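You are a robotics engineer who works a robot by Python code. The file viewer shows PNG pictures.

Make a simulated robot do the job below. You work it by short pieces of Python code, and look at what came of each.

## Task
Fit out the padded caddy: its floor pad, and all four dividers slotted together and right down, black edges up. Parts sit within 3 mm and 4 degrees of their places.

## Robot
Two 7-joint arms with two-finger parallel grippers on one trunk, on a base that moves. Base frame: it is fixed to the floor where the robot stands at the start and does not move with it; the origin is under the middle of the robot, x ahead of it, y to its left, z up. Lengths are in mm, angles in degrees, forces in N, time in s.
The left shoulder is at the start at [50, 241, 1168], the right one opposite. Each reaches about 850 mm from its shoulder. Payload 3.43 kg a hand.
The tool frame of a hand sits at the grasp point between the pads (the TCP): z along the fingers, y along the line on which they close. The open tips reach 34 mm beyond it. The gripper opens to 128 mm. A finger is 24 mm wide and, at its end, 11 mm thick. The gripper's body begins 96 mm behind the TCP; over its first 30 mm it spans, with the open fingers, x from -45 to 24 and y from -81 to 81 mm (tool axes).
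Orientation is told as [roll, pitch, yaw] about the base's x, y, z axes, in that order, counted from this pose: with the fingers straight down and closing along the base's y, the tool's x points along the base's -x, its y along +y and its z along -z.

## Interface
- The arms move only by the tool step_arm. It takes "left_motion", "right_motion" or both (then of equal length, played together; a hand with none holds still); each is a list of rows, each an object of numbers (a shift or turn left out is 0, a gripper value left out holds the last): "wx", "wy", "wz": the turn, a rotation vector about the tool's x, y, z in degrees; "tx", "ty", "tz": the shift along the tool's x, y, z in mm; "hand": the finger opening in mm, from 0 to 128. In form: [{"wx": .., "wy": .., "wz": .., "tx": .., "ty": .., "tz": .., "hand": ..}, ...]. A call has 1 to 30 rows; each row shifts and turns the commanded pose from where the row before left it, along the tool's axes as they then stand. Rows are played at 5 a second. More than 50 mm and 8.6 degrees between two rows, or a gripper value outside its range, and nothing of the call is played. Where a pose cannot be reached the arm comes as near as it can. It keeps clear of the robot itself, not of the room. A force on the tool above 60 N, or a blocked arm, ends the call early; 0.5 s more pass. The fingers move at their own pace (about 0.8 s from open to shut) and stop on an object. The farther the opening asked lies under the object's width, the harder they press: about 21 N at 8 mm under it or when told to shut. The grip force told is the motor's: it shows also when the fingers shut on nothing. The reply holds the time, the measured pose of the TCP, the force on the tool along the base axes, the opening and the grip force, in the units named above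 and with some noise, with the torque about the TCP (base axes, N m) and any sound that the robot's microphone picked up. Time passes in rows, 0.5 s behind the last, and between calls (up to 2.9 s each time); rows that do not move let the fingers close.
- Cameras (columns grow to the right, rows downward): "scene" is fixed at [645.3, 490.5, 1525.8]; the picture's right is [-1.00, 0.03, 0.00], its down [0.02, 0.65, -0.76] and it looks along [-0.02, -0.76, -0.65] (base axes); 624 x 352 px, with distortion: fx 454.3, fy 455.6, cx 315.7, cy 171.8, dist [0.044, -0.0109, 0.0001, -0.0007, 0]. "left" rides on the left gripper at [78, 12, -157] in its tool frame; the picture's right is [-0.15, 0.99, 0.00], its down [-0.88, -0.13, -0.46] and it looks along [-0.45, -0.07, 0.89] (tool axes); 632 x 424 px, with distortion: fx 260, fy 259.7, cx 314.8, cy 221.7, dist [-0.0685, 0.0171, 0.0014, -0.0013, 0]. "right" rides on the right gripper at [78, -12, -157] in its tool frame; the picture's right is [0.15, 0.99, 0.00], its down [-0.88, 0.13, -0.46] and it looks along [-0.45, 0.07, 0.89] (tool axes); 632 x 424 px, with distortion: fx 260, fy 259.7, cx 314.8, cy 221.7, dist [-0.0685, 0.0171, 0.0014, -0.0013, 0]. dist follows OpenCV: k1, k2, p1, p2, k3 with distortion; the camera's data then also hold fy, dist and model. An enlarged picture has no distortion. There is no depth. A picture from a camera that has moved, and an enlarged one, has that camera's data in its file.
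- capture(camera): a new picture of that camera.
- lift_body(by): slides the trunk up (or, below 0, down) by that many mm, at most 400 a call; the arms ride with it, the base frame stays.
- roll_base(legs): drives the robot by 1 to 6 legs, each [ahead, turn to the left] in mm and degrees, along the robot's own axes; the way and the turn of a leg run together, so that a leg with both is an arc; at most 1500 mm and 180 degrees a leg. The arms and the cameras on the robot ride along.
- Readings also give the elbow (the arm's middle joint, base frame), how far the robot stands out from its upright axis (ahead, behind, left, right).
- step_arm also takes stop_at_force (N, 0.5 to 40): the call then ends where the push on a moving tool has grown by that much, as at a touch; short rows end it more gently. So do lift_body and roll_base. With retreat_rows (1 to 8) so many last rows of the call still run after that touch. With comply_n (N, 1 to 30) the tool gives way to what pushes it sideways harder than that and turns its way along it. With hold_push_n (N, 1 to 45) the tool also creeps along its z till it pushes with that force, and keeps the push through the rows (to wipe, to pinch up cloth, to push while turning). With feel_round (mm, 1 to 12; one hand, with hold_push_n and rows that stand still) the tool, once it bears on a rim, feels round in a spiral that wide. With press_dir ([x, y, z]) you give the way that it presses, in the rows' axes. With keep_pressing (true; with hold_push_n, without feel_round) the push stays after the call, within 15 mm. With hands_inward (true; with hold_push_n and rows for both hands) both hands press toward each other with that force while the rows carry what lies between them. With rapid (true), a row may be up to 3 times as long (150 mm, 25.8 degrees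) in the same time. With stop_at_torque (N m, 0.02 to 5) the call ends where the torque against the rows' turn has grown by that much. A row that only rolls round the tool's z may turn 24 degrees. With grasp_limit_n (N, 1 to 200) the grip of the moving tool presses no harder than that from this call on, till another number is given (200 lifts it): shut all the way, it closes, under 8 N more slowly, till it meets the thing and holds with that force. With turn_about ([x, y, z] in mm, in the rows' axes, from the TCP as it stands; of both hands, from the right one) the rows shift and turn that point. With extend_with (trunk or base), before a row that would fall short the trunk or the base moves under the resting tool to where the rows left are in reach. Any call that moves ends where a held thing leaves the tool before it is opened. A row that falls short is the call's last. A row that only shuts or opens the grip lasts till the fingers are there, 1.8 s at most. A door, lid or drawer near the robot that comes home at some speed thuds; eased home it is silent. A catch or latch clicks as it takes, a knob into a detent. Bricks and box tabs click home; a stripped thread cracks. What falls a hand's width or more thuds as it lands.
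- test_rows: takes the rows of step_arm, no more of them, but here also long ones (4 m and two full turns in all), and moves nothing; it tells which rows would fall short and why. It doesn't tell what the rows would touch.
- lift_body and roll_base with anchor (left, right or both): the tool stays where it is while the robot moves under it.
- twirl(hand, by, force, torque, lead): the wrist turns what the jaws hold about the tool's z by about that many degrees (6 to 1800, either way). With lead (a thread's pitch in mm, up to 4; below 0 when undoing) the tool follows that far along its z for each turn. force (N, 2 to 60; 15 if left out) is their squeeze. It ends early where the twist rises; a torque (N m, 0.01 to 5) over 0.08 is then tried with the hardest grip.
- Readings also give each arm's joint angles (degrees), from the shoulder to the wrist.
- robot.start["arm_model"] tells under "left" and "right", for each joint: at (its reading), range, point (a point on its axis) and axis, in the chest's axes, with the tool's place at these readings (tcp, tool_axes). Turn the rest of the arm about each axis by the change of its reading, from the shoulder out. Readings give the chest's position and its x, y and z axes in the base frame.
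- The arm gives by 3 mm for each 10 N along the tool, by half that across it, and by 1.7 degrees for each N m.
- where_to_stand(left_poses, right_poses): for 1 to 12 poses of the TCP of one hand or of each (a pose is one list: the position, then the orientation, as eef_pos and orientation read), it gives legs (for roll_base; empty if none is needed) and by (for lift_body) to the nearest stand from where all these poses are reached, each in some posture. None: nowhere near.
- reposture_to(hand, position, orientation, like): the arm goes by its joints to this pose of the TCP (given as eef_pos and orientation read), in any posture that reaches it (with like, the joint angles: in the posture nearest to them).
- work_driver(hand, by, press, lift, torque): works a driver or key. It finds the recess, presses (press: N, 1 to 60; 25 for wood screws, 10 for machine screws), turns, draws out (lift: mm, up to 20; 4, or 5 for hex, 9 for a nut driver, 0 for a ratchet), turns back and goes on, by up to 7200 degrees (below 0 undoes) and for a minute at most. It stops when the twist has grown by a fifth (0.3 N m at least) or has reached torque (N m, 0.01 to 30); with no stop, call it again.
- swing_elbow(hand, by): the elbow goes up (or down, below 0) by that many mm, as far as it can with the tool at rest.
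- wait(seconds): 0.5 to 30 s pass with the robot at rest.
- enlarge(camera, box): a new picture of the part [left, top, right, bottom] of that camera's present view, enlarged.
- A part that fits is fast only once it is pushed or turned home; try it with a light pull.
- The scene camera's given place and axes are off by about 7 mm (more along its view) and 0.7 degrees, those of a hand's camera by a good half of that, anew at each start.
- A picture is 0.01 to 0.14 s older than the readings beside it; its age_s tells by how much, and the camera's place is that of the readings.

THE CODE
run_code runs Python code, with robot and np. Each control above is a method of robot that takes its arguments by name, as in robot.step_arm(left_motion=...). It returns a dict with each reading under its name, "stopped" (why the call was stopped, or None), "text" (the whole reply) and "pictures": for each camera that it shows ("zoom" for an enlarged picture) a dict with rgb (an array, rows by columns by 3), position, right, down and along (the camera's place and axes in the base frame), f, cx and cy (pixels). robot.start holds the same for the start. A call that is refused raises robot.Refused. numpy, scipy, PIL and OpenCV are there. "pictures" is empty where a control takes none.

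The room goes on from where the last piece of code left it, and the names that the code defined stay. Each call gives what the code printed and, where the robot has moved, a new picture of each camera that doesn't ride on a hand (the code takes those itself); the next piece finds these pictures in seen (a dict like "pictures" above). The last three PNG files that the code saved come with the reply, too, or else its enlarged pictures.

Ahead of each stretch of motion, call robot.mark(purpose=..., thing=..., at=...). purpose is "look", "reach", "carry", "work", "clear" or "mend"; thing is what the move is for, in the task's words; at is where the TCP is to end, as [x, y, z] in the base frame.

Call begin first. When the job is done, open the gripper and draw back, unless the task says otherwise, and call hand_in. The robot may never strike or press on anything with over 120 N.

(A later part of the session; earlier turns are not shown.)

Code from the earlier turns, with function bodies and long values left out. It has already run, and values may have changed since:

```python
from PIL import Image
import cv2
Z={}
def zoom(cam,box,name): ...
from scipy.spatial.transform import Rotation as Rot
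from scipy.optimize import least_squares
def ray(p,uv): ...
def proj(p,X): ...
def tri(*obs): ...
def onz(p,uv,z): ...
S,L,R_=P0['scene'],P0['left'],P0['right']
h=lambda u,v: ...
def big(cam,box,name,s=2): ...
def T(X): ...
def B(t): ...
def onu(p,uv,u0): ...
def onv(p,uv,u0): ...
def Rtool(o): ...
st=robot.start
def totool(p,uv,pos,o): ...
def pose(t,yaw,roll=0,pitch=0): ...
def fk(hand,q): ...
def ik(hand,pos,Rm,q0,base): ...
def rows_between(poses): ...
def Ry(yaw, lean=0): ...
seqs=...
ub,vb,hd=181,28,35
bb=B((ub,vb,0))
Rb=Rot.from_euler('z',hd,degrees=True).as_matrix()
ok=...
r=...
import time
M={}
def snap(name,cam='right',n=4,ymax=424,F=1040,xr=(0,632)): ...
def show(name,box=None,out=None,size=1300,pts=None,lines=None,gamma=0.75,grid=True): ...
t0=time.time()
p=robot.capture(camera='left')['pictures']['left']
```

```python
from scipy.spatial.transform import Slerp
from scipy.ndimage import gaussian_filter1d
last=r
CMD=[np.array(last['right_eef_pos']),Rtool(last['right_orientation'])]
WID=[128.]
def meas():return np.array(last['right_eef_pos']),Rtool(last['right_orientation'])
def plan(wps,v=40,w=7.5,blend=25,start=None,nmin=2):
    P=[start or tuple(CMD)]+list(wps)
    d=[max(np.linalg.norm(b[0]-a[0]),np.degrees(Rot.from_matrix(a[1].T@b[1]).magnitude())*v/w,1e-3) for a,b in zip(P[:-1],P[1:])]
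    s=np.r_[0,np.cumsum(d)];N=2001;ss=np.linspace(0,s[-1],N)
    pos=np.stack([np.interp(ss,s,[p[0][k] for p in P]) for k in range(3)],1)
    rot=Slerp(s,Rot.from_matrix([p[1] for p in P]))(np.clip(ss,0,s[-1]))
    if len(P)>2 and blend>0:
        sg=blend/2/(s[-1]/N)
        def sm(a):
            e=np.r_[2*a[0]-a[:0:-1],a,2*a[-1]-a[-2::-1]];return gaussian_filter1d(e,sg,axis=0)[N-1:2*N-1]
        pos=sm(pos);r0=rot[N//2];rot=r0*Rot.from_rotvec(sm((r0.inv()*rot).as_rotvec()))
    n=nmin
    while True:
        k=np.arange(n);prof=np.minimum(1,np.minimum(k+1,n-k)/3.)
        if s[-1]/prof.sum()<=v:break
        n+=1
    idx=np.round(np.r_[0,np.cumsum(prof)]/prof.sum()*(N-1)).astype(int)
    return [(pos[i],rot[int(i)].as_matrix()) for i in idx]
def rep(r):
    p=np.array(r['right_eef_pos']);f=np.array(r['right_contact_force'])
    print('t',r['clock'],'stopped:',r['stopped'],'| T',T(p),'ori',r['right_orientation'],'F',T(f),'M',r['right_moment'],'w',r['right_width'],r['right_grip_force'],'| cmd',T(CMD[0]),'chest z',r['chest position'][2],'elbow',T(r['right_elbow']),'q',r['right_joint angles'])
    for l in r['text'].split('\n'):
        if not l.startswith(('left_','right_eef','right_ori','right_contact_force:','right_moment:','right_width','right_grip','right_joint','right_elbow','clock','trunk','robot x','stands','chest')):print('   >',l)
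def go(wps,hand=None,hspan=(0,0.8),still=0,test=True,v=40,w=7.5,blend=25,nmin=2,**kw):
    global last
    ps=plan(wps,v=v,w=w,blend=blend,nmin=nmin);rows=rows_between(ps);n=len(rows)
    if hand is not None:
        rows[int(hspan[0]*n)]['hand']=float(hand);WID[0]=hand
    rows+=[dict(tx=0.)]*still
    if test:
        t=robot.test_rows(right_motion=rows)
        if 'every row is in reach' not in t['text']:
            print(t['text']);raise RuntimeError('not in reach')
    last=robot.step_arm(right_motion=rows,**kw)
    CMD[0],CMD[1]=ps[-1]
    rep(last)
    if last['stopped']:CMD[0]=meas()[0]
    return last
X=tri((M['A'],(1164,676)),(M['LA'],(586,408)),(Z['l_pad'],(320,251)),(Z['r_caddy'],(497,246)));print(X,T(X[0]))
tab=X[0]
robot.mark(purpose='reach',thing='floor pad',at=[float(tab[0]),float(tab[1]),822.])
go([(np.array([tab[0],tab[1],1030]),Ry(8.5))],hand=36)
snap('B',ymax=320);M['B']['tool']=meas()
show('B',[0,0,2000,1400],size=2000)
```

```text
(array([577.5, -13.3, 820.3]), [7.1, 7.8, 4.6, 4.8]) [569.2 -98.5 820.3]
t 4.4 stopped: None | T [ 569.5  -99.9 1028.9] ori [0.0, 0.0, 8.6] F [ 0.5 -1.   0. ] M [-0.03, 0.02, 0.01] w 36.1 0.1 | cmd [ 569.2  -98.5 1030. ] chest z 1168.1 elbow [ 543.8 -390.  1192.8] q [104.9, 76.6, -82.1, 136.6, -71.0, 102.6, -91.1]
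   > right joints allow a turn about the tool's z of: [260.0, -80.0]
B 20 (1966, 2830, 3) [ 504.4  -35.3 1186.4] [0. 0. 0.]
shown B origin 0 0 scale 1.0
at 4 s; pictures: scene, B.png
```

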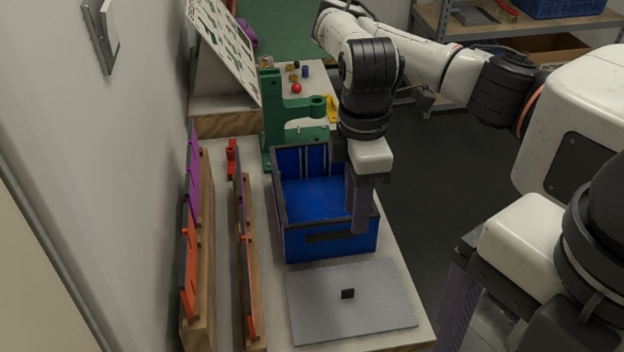

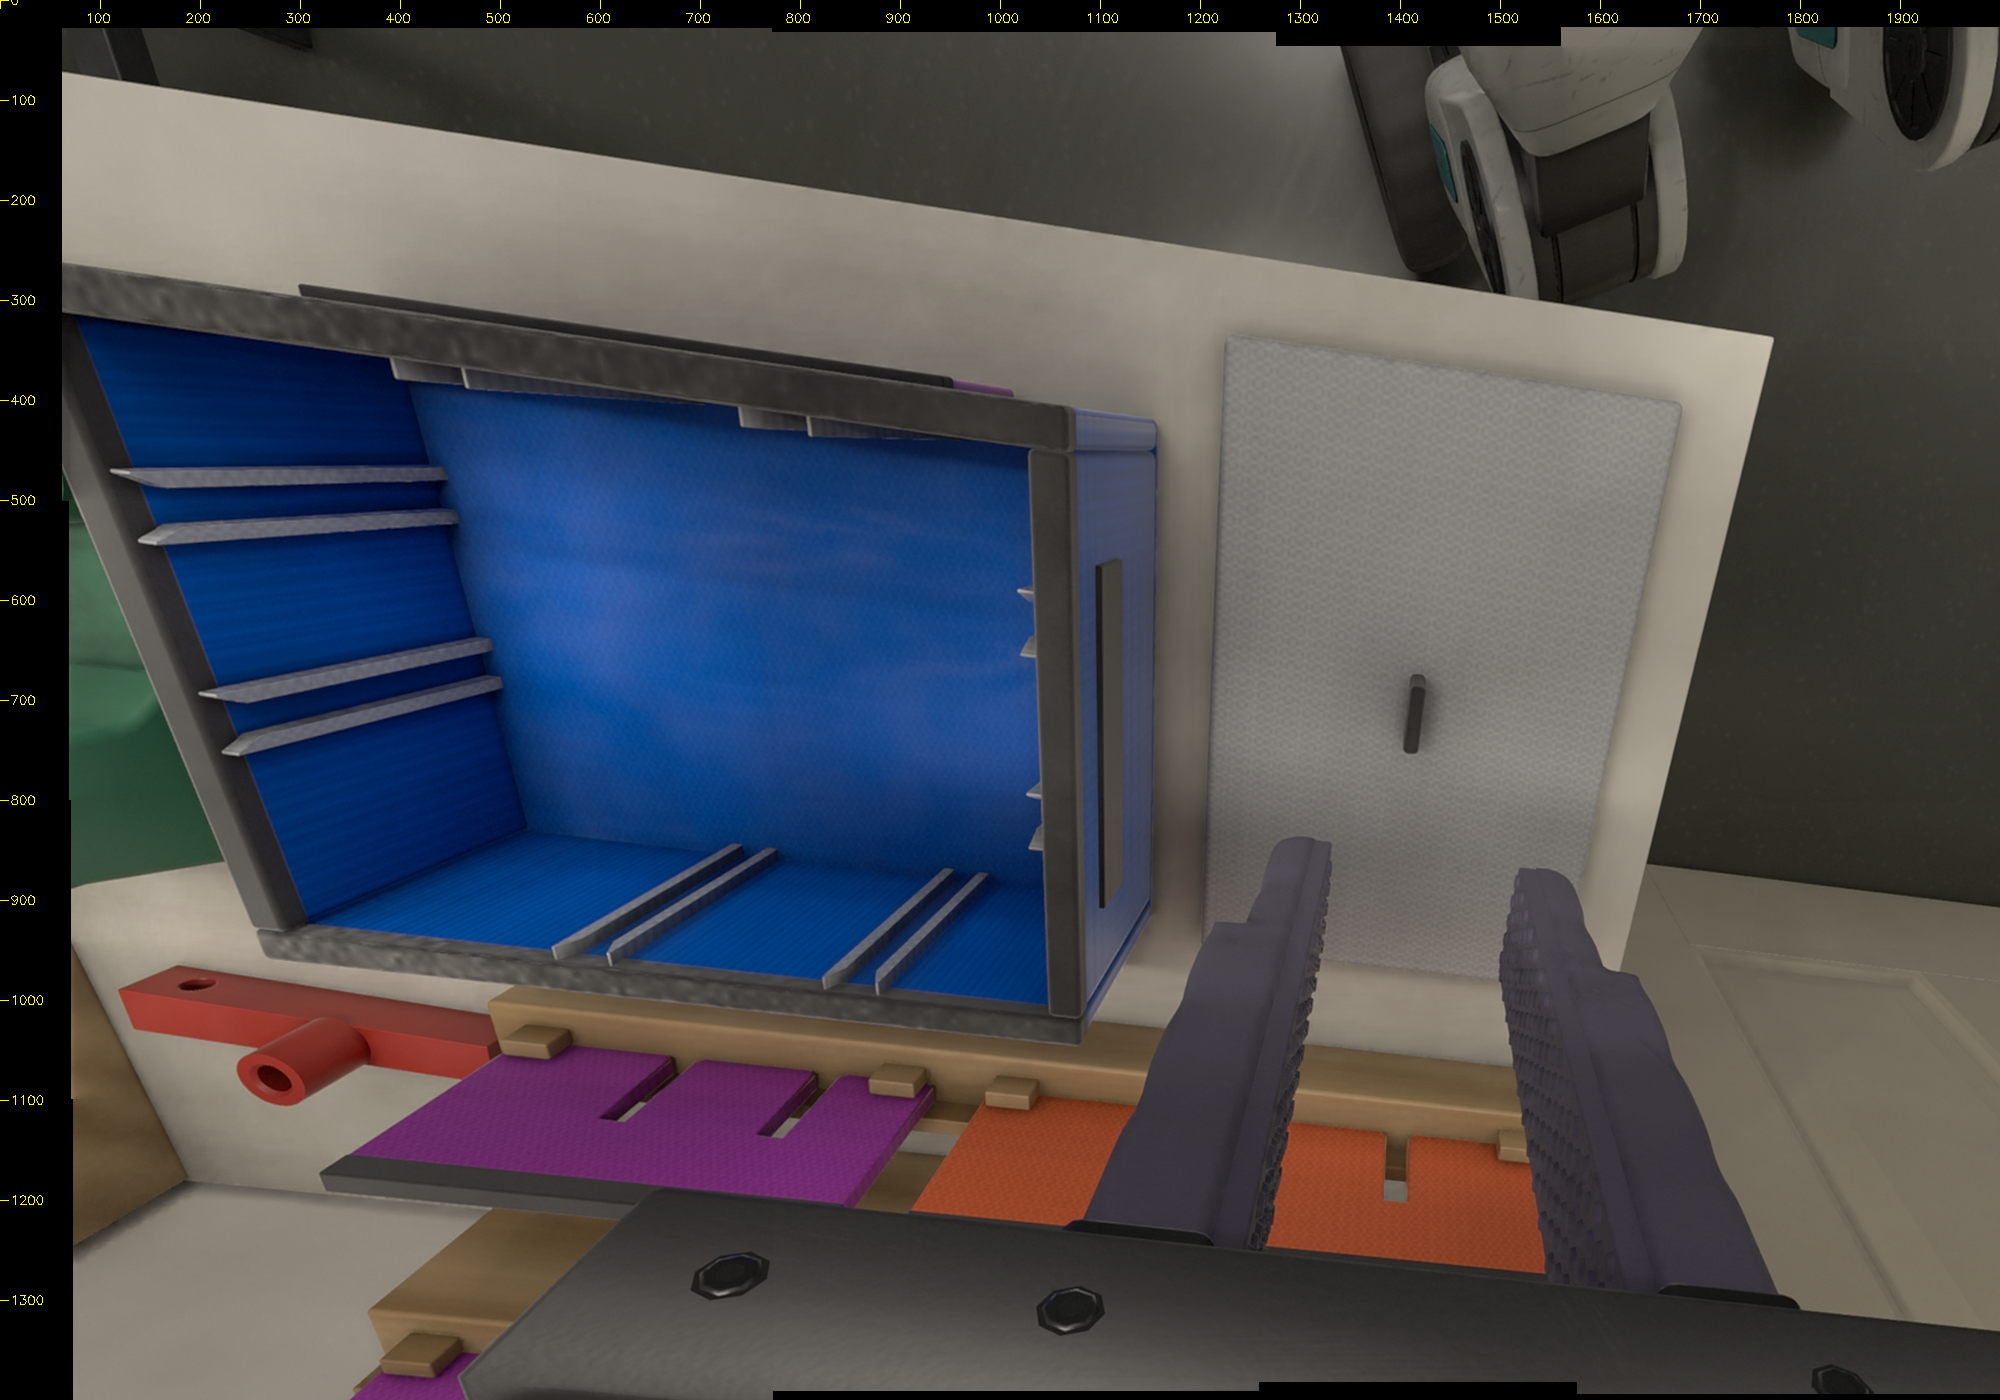

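```python
X=tri((M['A'],(1164,678)),(M['B'],(1414,720)),(Z['r_caddy'],(497,246)));print(X,T(X[0]))
print(T(onz(M['B'],(1414,720),810)))
p,Rm=M['B']['tool']
print(proj(M['B'],[p+Rm@np.array(a) for a in [(12,-18,34),(12,18,34),(-12,18,34),(12,-64,34),(-12,-64,34)]]))
go([(B((569,-100,885)),Ry(8.5))])
snap('C',ymax=320);M['C']['tool']=meas()
show('C',[500,0,2400,1400],size=1900)
show('B',[1150,650,1700,1100],out='Bz',size=1100)
```

```text
(array([589.6,  -8.2, 795.6]), [2.1, 1.9, 0.6]) [581.9 -95.3 795.6]
[579.7 -97.4 810. ]
[[1322.71146956  813.10360769]
 [1508.0069495   839.66406177]
 [1485.86584298  950.62943772]
 [1079.36282875  778.22175088]
 [1079.16853488  895.33933373]]
t 6.0 stopped: None | T [570.4 -98.8 886.2] ori [-0.1, -0.1, 8.7] F [-0.4  0.2  1.1] M [-0.01, -0.02, -0.03] w 36.1 0.0 | cmd [ 569. -100.  885.] chest z 1166.6 elbow [ 541.5 -397.1 1161.7] q [89.1, 78.7, -100.5, 139.8, -98.9, 82.9, -91.8]
   > right joints allow a turn about the tool's z of: [260.0, -80.0]
C 20 (1966, 2830, 3) [ 505.1  -35.8 1041.5] [0. 0. 0.]
shown C origin 500 0 scale 1.0
shown Bz origin 1150 650 scale 2.0
at 6 s; pictures: scene, C.png, Bz.png
```

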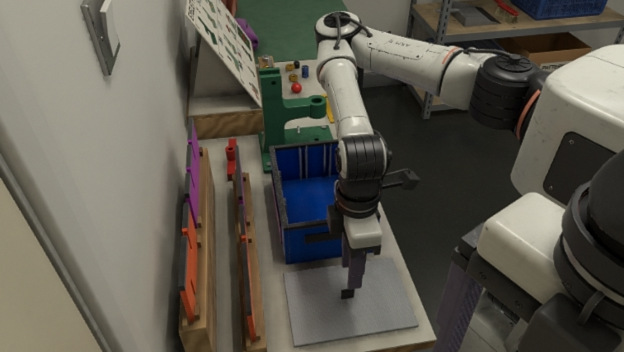

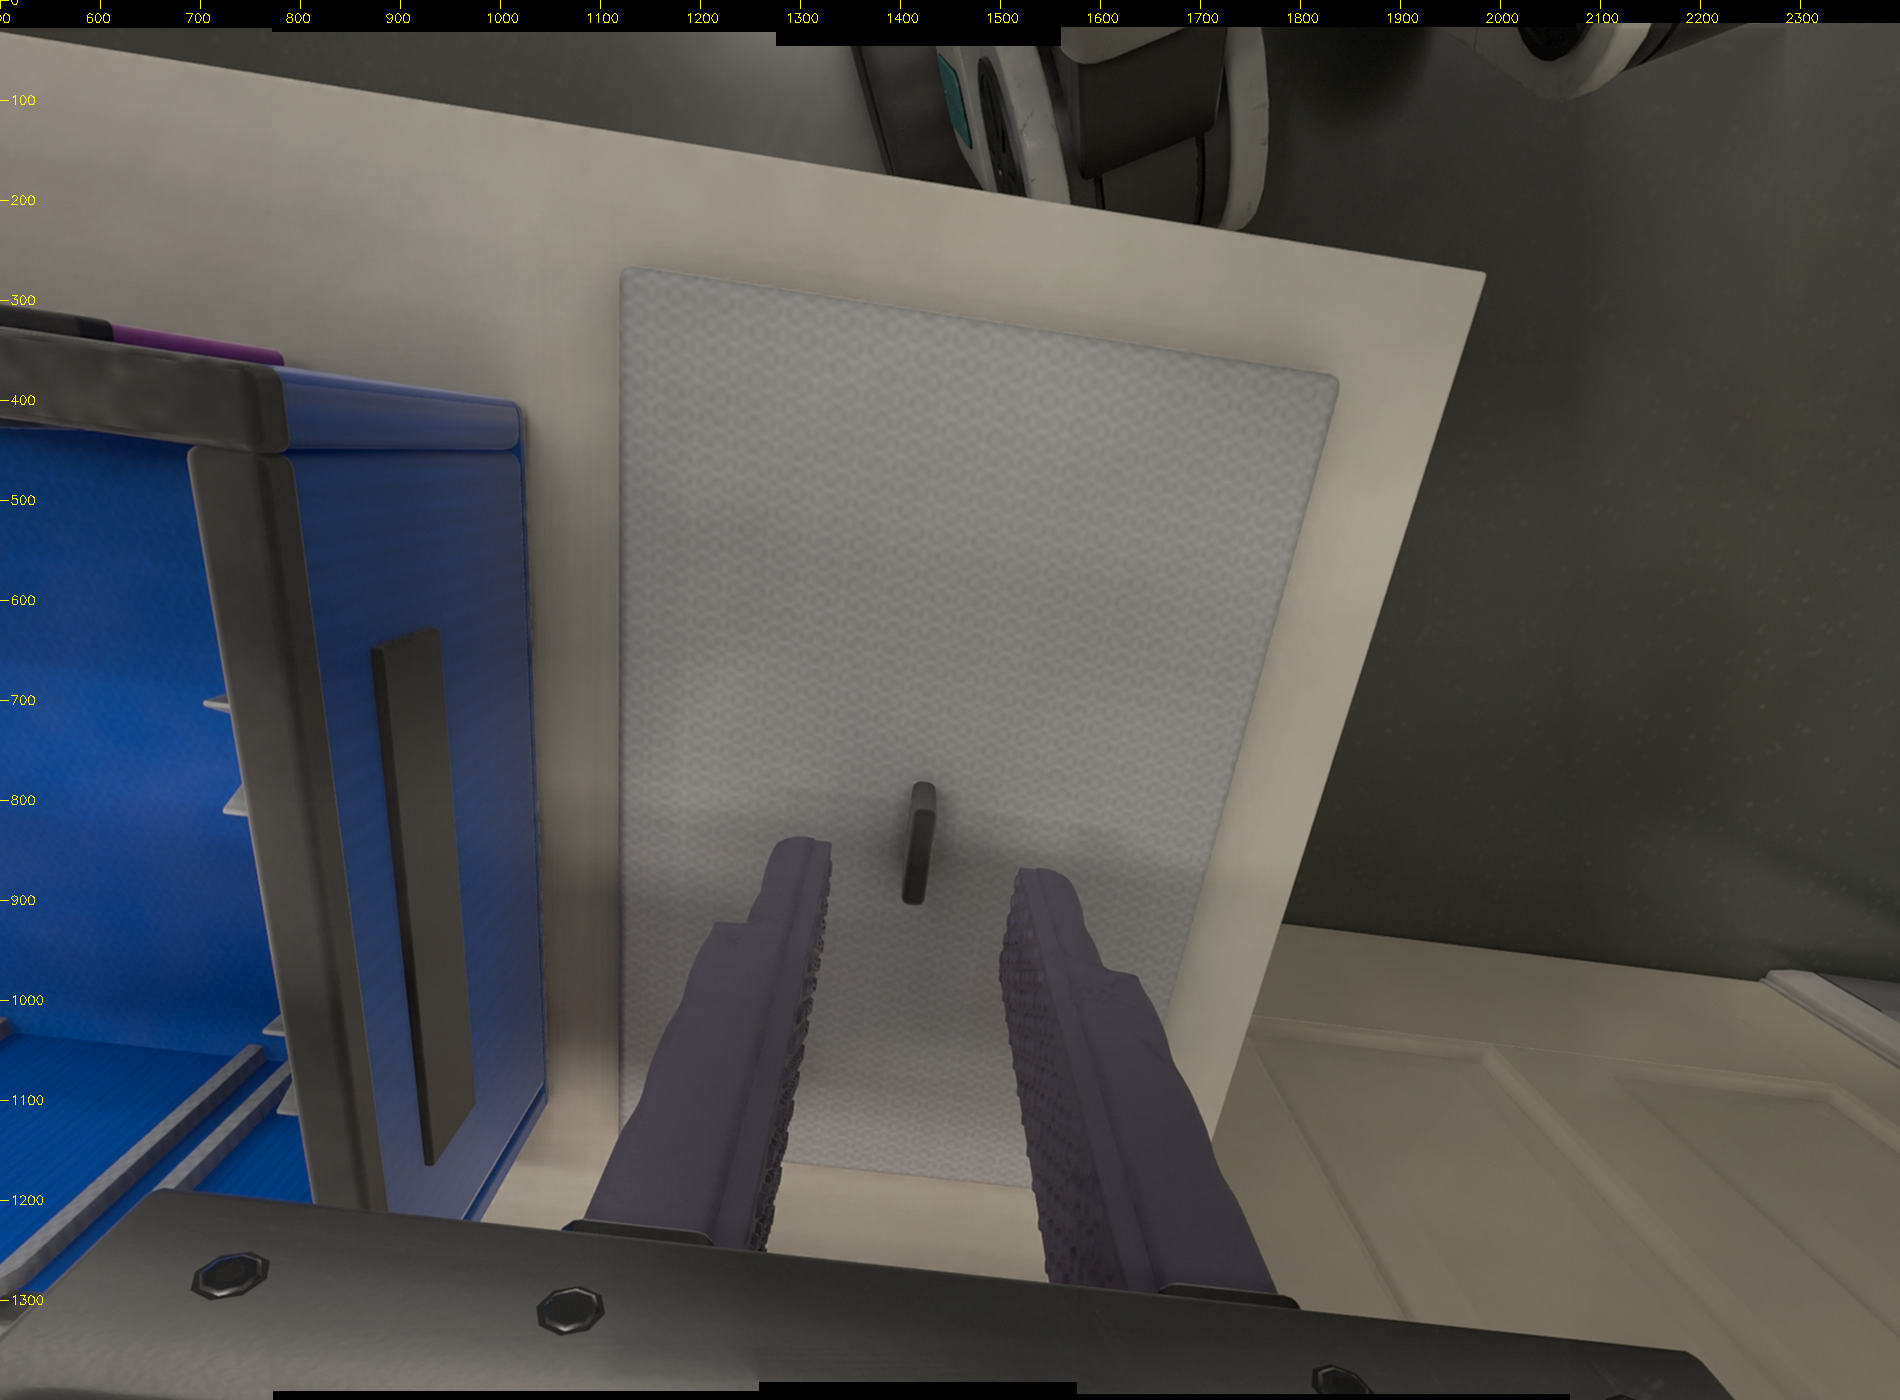

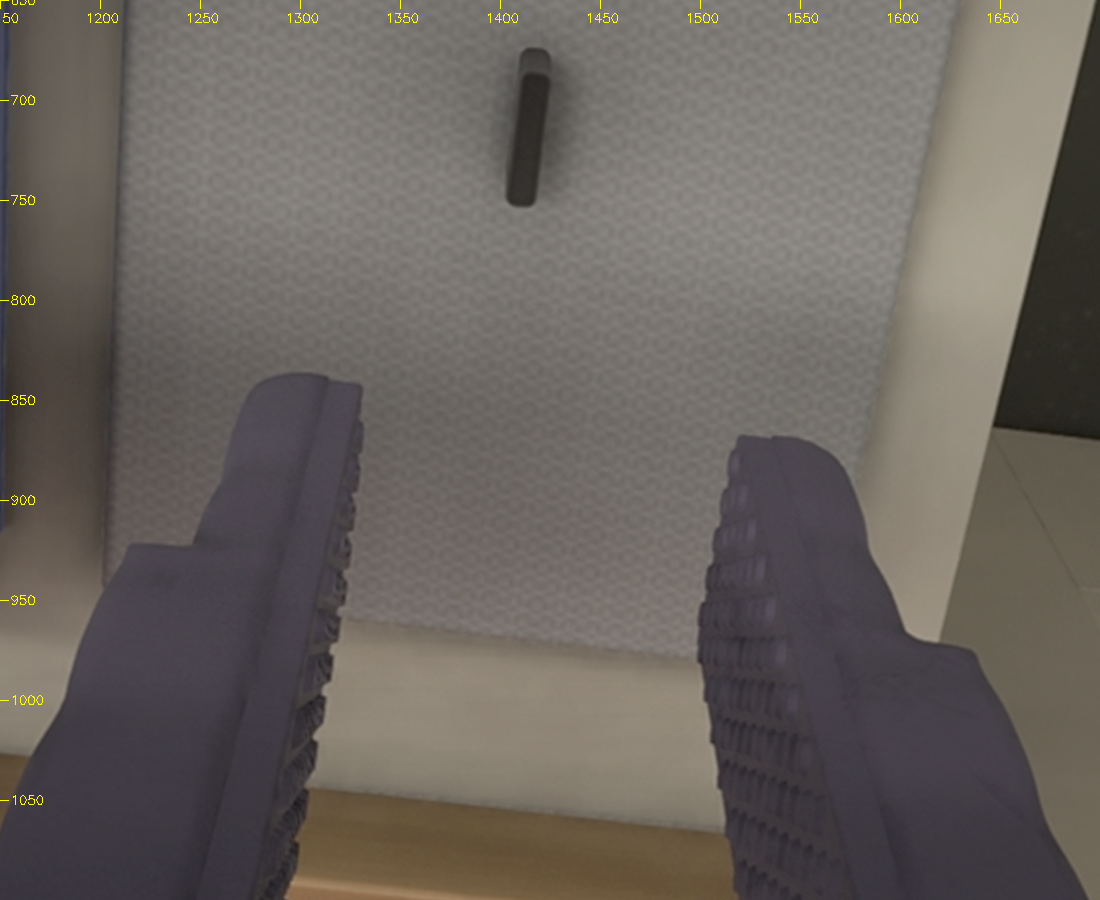

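```python
VW={k:M[k] for k in ['A','B','C','LA','S0']}
def asmos(p,cam):
    return dict(f=1040.,cx=1415,cy=983,position=p['position'],right=p['right'],down=p['down'],along=p['along'],cam=cam)
VW['L0']=asmos(L,'left');VW['R0']=asmos(R_,'right')
def zc(name,u,v):p=Z[name];return ((u-p['cx'])/p['f']*1040+1415,(v-p['cy'])/p['f']*1040+983)
s0=lambda x,y:(x+200,y)
c0=lambda x,y:(x+500,y)
OBS={
'tcorner':dict(A=(1483,559),B=(1774,338),C=c0(1487,273),LA=(883,156),S0=s0(1676,1477),L0=zc('l_pad',401,8)),
'tback':dict(A=(1098,1151),LA=(824,1008),L0=zc('l_back',*h(723,641))),
'pad1':dict(A=(1138,373),B=(1226,336),C=c0(620,265),LA=(417,51),S0=s0(1502,1156),L0=zc('l_pad',156,128),R0=zc('r_caddy',407,125)),
'pad2':dict(A=(1412,568),B=(1683,403),C=c0(1342,376),LA=(806,191),S0=s0(1606,1424),L0=zc('l_pad',371,59),R0=zc('r_caddy',592,122)),
'pad3':dict(A=(1200,911),LA=(786,691),S0=s0(1110,1506),L0=zc('l_pad',462,344)),
'pad4':dict(A=(950,765),LA=(464,596),S0=s0(1066,1219),L0=zc('l_pad',276,394)),
'tabN':dict(A=(1176,655),B=(1418.5,686),C=c0(924,810),LA=(584,379),S0=s0(1351,1281)),
'tabF':dict(A=(1151,701),B=(1410,753),C=c0(912,905),LA=(586,436),S0=s0(1299,1287)),
'W1':dict(A=(906,471),B=(1018,591),C=c0(204,703),LA=(82,170),S0=s0(1356,985)),
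'W2':dict(A=(891,511),B=(1021,654),C=c0(223,810),LA=(93,224),S0=s0(1322,989)),
'W3':dict(A=(854,600),B=(1027,795),C=c0(263,1032),LA=(121,352),S0=s0(1239,1000)),
'W4':dict(A=(841,635),B=(1029,847),C=c0(277,1111),LA=(131,401),S0=s0(1205,1005)),
'N1':dict(A=(520,113),B=(396,378),S0=s0(1343,781)),
'N2':dict(A=(570,147),B=(466,388),S0=s0(1350,801)),
'N3':dict(A=(761,276),B=(742,426),S0=s0(1383,883)),
'N4':dict(A=(806,306),B=(810,435),S0=s0(1391,905)),
'F1':dict(A=(428,532),B=(553,949),S0=s0(1057,815)),
'F2':dict(A=(473,555),B=(608,954),S0=s0(1060,835)),
'F3':dict(A=(641,651),B=(824,978),S0=s0(1077,921)),
'F4':dict(A=(682,672),B=(877,983),S0=s0(1081,944)),
'E1':dict(B=(128,473),S0=s0(1257,706)),
'E2':dict(B=(156,543),S0=s0(1231,709)),
'E3':dict(B=(216,695),S0=s0(1159,716)),
'E4':dict(B=(238,754),S0=s0(1133,719)),
'E1b':dict(A=(492,134),B=(447,474),S0=s0(1254,835)),
'E2b':dict(A=(486,169),B=(458,517),S0=s0(1231,837)),
'E3b':dict(A=(464,270),B=(492,645),S0=s0(1161,845)),
'E4b':dict(A=(457,301),B=(501,683),S0=s0(1138,848)),
'floorFE':dict(A=(421,417),B=(527,828)),
'npE':dict(A=(125,616),B=(326,1190),S0=s0(874,713)),
'npW':dict(A=(557,838),S0=s0(888,913)),
'noE':dict(A=(610,866),S0=s0(890,947)),
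'noW':dict(A=(1089,1112),LA=(635,898),S0=s0(922,1373),L0=zc('l_back',*h(542,643))),
'fpW':dict(A=(529,1156),S0=s0(674,904)),
'foW':dict(LA=(503,1158),S0=s0(652,1272)),
'fos':dict(LA=(252,1100),S0=s0(664,1072)),
'blk':dict(A=(1116,1073),LA=(802,912),L0=zc('l_back',*h(593,440))),
'blktop':dict(A=(1058,1197),LA=(669,1013),S0=s0(761,1431)),
'nblk':dict(A=(1180,976),LA=(809,778),L0=zc('l_back',*h(494,115))),
'red':dict(B=(271,1077),S0=s0(855,725)),
}
CN={'right':(np.array([78,-12,-157.]),None)}
p,Rm=np.array(st['right_eef_pos']),Rtool(st['right_orientation'])
Rn=np.mean([np.array([M[k]['right'],M[k]['down'],M[k]['along']])@M[k]['tool'][1] for k in 'BC']+[np.array([R_['right'],R_['down'],R_['along']])@Rm],0)
u_,_,v_=np.linalg.svd(Rn);Rn=u_@v_;print(Rn.round(4))
pn=np.array([77.8,-11.7,-157.]);print([ (M[k]['tool'][1].T@(M[k]['position']-M[k]['tool'][0])).round(1) for k in 'BC'],Rm.T@(R_['position']-p))
FING=[((1,-64),(1098,812)),((-1,-64),(1098,920)),((1,-18),(1331,842)),((1,18),(1519,868)),((-1,18),(1499,978))]
def campose(v,e,d):
    Rc=np.array([v['right'],v['down'],v['along']]);pc=np.array(v['position'],float)
    if 'tool' in v:
        pc=(pc+v['tool'][0]+v['tool'][1]@pn)/2
        Rc=Rot.from_matrix([Rc,Rn@v['tool'][1].T]).mean().as_matrix()
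    pc=pc+Rc.T@(e[:3]+d[:3]);Rc=Rot.from_rotvec(e[3:]+d[3:],degrees=True).as_matrix()@Rc
    return pc,Rc
def pj(v,pc,Rc,X):
    c=(np.atleast_2d(X)-pc)@Rc.T;return c[:,:2]/c[:,2:]*v['f']+[v['cx'],v['cy']]
SAMEZ=[['pad1','pad2','pad3','pad4'],['tabN','tabF'],[a+b for a in 'WNFE' for b in '1234'],['E1b','E2b','E3b','E4b','floorFE'],['npE','npW','noE','noW'],['fpW','foW','fos'],['tcorner','tback','blk','nblk']]
def BA():
    global E,D,PT
    cams=['right','left','scene'];vs=list(VW);ns=list(OBS)
    X0=np.array([tri(*[(VW[k],uv) for k,uv in OBS[n].items()])[0] for n in ns])
    def un(x):return dict(zip(cams,x[:18].reshape(3,6))),dict(zip(vs,x[18:18+6*len(vs)].reshape(-1,6))),x[18+6*len(vs):21+6*len(vs)],dict(zip(ns,x[21+6*len(vs):].reshape(-1,3)))
    def f(x,pr=False):
        e,d,g,X=un(x);r=[]
        for k in vs:
            v=VW[k];pc,Rc=campose(v,e[v['cam']],d[k]);nn=[n for n in ns if k in OBS[n]]
            if nn:
                res=pj(v,pc,Rc,np.array([X[n] for n in nn]))-np.array([OBS[n][k] for n in nn]);r.append(res.ravel()/1.2)
                if pr:print(k,'rms',np.sqrt((res**2).mean()).round(2),d[k].round(2),[(n,a.round(1)) for n,a in zip(nn,res) if abs(a).max()>2.5])
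            r.append(d[k]/([.01]*3+[.001]*3 if v['cam']=='scene' else [.5]*3+[.07]*3))
        for c in cams:r.append(e[c]/([7,7,10,.7,.7,.7] if c=='scene' else [4,4,5,.45,.45,.45]))
        pc=pn+Rn.T@e['right'][:3];Rc=Rot.from_rotvec(e['right'][3:],degrees=True).as_matrix()@Rn
        res=pj(VW['A'],pc,Rc,np.array([[a*(11.8+g[0]),b+np.sign(b)*g[1],34+g[2]] for (a,b),_ in FING]))-np.array([uv for _,uv in FING])
        if pr:print('fing',res.round(1).ravel(),g.round(2))
        r.append(res.ravel()/1.2);r.append(g/[.5,.4,.7])
        for grp in SAMEZ:
            z=np.array([X[n][2] for n in grp]);r.append((z-z.mean())/.4)
        return np.concatenate(r)
    s=least_squares(f,np.r_[np.zeros(21+6*len(vs)),X0.ravel()],loss='soft_l1',f_scale=2,x_scale='jac')
    f(s.x,True);E,D,g,PT=un(s.x)
    for c in cams:print(c,E[c].round(2))
    for n in ns:print(n,T(PT[n]),end='; ')
BA()
```

```text
[[ 0.147   0.9891  0.0013]
 [-0.8802  0.1314 -0.4561]
 [-0.4513  0.0659  0.8899]]
[array([  75.9,   -9.5, -157.5]), array([  75.9,  -11.3, -155.4])] [  77.17981114  -11.36016396 -157.32006683]
A rms 1.03 [-0.03 -0.22 -0.39  0.01  0.05  0.01] [('pad1', array([-0.8, -3. ])), ('tabN', array([-3.5,  4.4]))]
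B rms 0.43 [ 0.52  0.45  0.42 -0.05 -0.03 -0.07] []
C rms 0.51 [-0.47 -0.4  -0.01 -0.01  0.03  0.01] []
LA rms 0.76 [ 0.23 -0.22 -0.19 -0.02 -0.04 -0.08] []
S0 rms 0.71 [-0.  0.  0. -0.  0.  0.] []
L0 rms 0.87 [-0.16  0.2   0.24  0.02  0.04  0.08] []
R0 rms 0.56 [ 0.29  0.21 -0.07  0.05 -0.07  0.  ] []
fing [-0.2 -0.6 -0.4  2.5  0.8  0.8  0.2  0.  -0.7 -4.2] [ 0.17  0.88 -0.04]
right [ 0.81 -1.93 -6.9  -0.08  0.28 -0.34]
left [ 5.24 -1.16  5.17  0.11 -0.24 -0.05]
scene [-5.23  1.05  1.33 -0.38  0.41  0.32]
tcorner [437.3   4.6 778.8]; tback [881.3  10.2 778.8]; pad1 [ 463.  -177.7  785.8]; pad2 [460.8 -22.5 785.9]; pad3 [686.1 -19.5 785.8]; pad4 [ 687.9 -175.1  786. ]; tabN [562.2 -98.9 811.2]; tabF [586.5 -98.5 811.5]; W1 [ 537.4 -213.7  887.8]; W2 [ 554.3 -213.3  888.1]; W3 [ 595.5 -212.9  887.8]; W4 [ 612.3 -212.6  887.9]; N1 [ 508.  -367.9  888. ]; N2 [ 507.9 -351.   887.9]; N3 [ 506.7 -282.8  888. ]; N4 [ 506.4 -265.8  887.9]; F1 [ 668.7 -365.4  888.1]; F2 [ 668.1 -348.4  888. ]; F3 [ 667.1 -280.3  888.1]; F4 [ 666.5 -263.4  888. ]; E1 [ 540.9 -444.4  887.8]; E2 [ 557.7 -443.7  888. ]; E3 [ 598.8 -443.4  887.8]; E4 [ 615.6 -443.   888. ]; E1b [ 542.3 -444.3  788.1]; E2b [ 556.3 -444.   788.1]; E3b [ 600.3 -443.5  788.1]; E4b [ 614.4 -443.6  788.1]; floorFE [ 673.1 -447.6  788.1]; npE [ 761.1 -445.1  909.1]; npW [ 759.  -277.8  909.1]; noE [ 759.  -254.6  909.1]; noW [755.7 -17.9 909. ]; fpW [ 843.  -206.8  994.5]; foW [840.9 -16.9 994.5]; fos [ 841.9 -110.8  994.5]; blk [819.1  -6.7 778.8]; blktop [817.4  -6.1 904.1]; nblk [733.8  -7.5 778.9]; red [ 779.2 -541.3  831.1];
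at 6 s; pictures: none, as the robot has not moved
```

```python
def grip(wd,**kw):
    global last
    last=robot.step_arm(right_motion=[dict(hand=float(wd))],**kw);WID[0]=wd;rep(last)
def mk(purpose,thing,p):robot.mark(purpose=purpose,thing=thing,at=[round(float(x),1) for x in p])
g=B((574.4,-98.7,824.5))
mk('reach','floor pad',g)
go([(g,Ry(9.2))],v=25,hand=24)
grip(0)
snap('D',ymax=320,xr=(100,560));M['D']['tool']=meas()
show('D',[500,0,2400,1400],size=1900)
```

```text
t 7.4 stopped: None | T [575.1 -98.9 825.7] ori [-0.1, 0.0, 9.3] F [-0.1  0.6  0.6] M [0.02, 0.0, -0.02] w 24.1 0.0 | cmd [574.4 -98.7 824.5] chest z 1166.6 elbow [ 551.2 -386.3 1146. ] q [80.5, 75.6, -105.1, 134.9, -109.2, 75.0, -91.7]
   > right joints allow a turn about the tool's z of: [260.0, -80.0]
t 8.2 stopped: None | T [575.  -98.9 825.7] ori [-0.1, 0.0, 9.3] F [ 0.1 -0.6  0.2] M [-0.04, 0.02, 0.0] w 5.1 20.9 | cmd [574.4 -98.7 824.5] chest z 1166.6 elbow [ 551.2 -386.3 1146. ] q [80.5, 75.6, -105.1, 134.9, -109.3, 75.0, -91.7]
   > right_mean force: [0.34, -0.04, -0.13]
   > right joints allow a turn about the tool's z of: [260.0, -80.0]
D 16 (1966, 2830, 3) [509.1 -35.8 982.3] [0. 0. 0.]
shown D origin 500 0 scale 1.0
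at 8 s; pictures: scene, D.png
```

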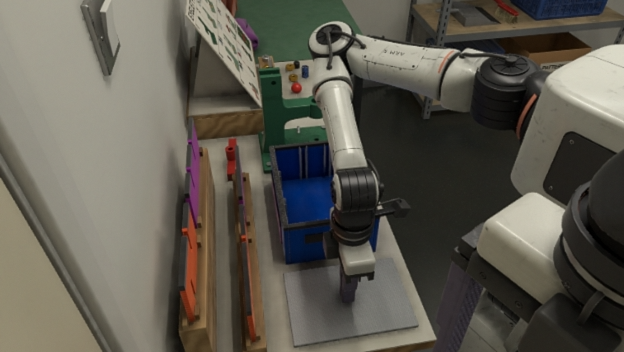

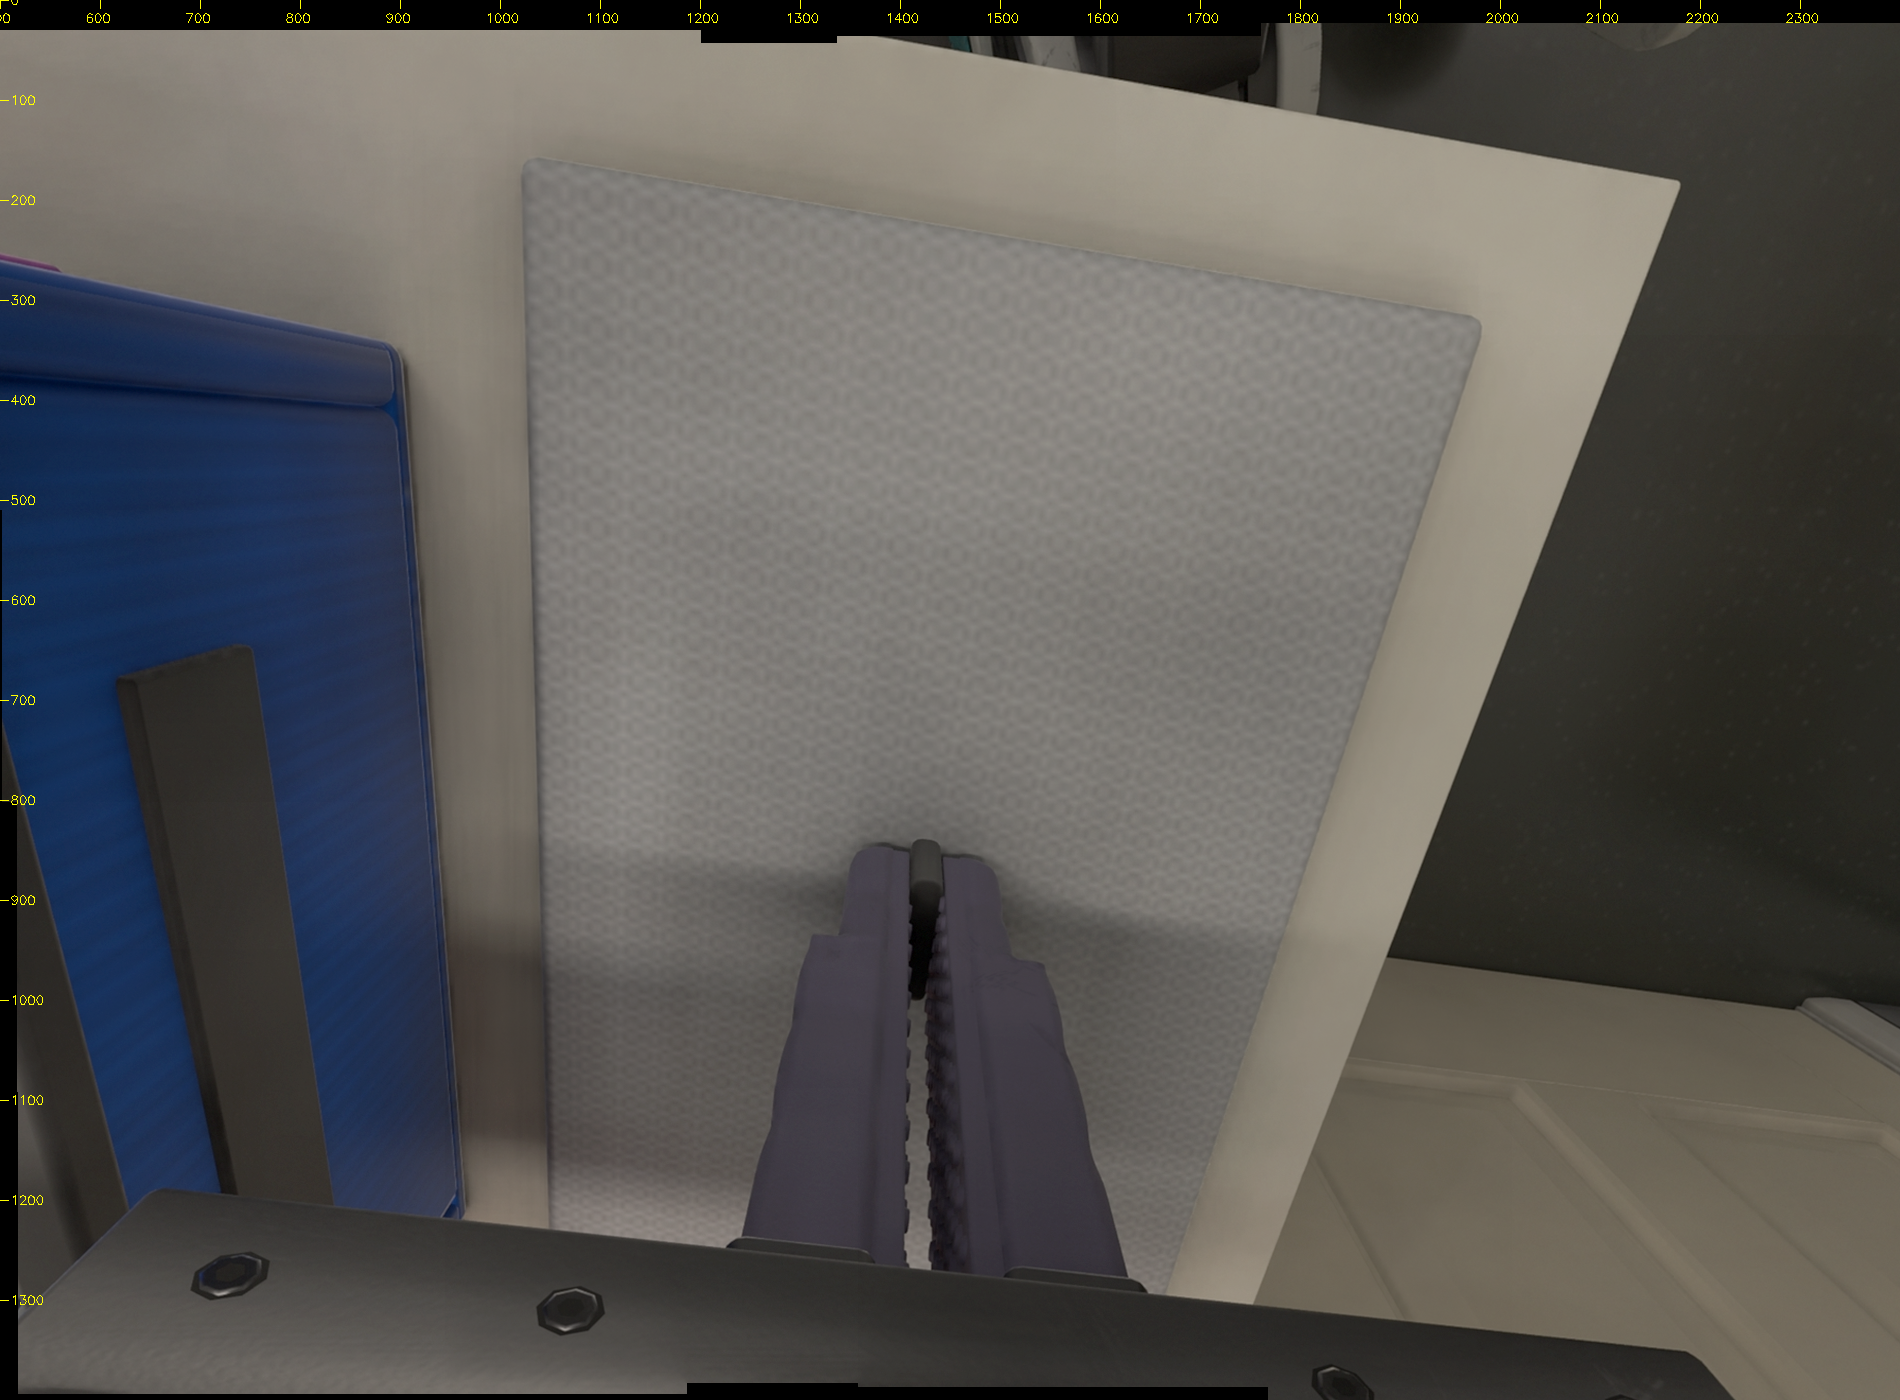

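```python
CY=9.37;CC=B((587.6,-328.3,0))
def cad(a,b,z):
    t=np.radians(CY);return CC+np.array([a*np.cos(t)-b*np.sin(t),a*np.sin(t)+b*np.cos(t),z])
mk('carry','floor pad',cad(0,0,834))
go([(B((574.4,-98.7,975)),Ry(9.2)),(cad(0,0,985),Ry(CY-90)),(cad(0,0,952),Ry(CY-90))],v=36,blend=25)
snap('E',ymax=320);M['E']['tool']=meas()
show('E',[600,0,2800,1400],size=2200)
```

```text
t 12.7 stopped: None | T [ 590.5 -327.8  952.2] ori [0.0, -0.1, -80.4] F [ 0.5  0.4 -0.9] M [0.02, 0.03, -0.03] w 5.1 21.4 | cmd [ 587.6 -328.3  952. ] chest z 1165.4 elbow [ 327.2 -473.2 1167.6] q [90.3, 121.6, -85.4, 127.9, -87.2, 94.2, -58.0]
   > right joints allow a turn about the tool's z of: [230.0, -110.0]
E 20 (1966, 2830, 3) [ 608.6 -161.1 1109.7] [0. 0. 0.]
shown E origin 600 0 scale 1.0
at 13 s; pictures: scene
```

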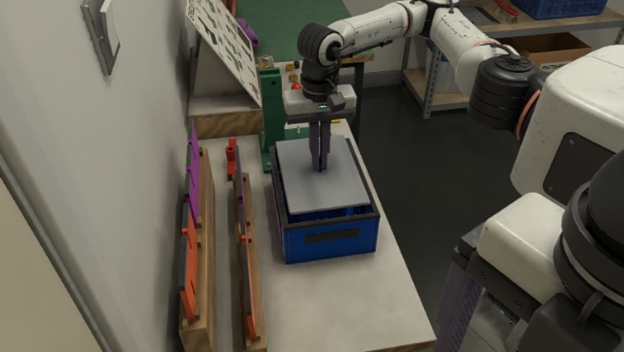

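```python
def cal(name):
    v=M[name];pc,Rc=campose(v,E[v['cam']],D.get(name,np.zeros(6)))
    return dict(f=v['f'],cx=v['cx'],cy=v['cy'],position=pc,right=Rc[0],down=Rc[1],along=Rc[2])
print(M['E']['tool'][1].T@(M['E']['position']-M['E']['tool'][0]))
pts=proj(cal('E'),np.array(list(PT.values())))
show('E',[800,0,2100,1300],out='E1',size=1300,pts=pts)
show('E',[1500,0,2800,1400],out='E2',size=1400,pts=pts)
```

```text
[  78.44926353  -10.92423428 -157.63715982]
shown E1 origin 800 0 scale 1.0
shown E2 origin 1500 0 scale 1.0
at 13 s; pictures: E1.png, E2.png
```

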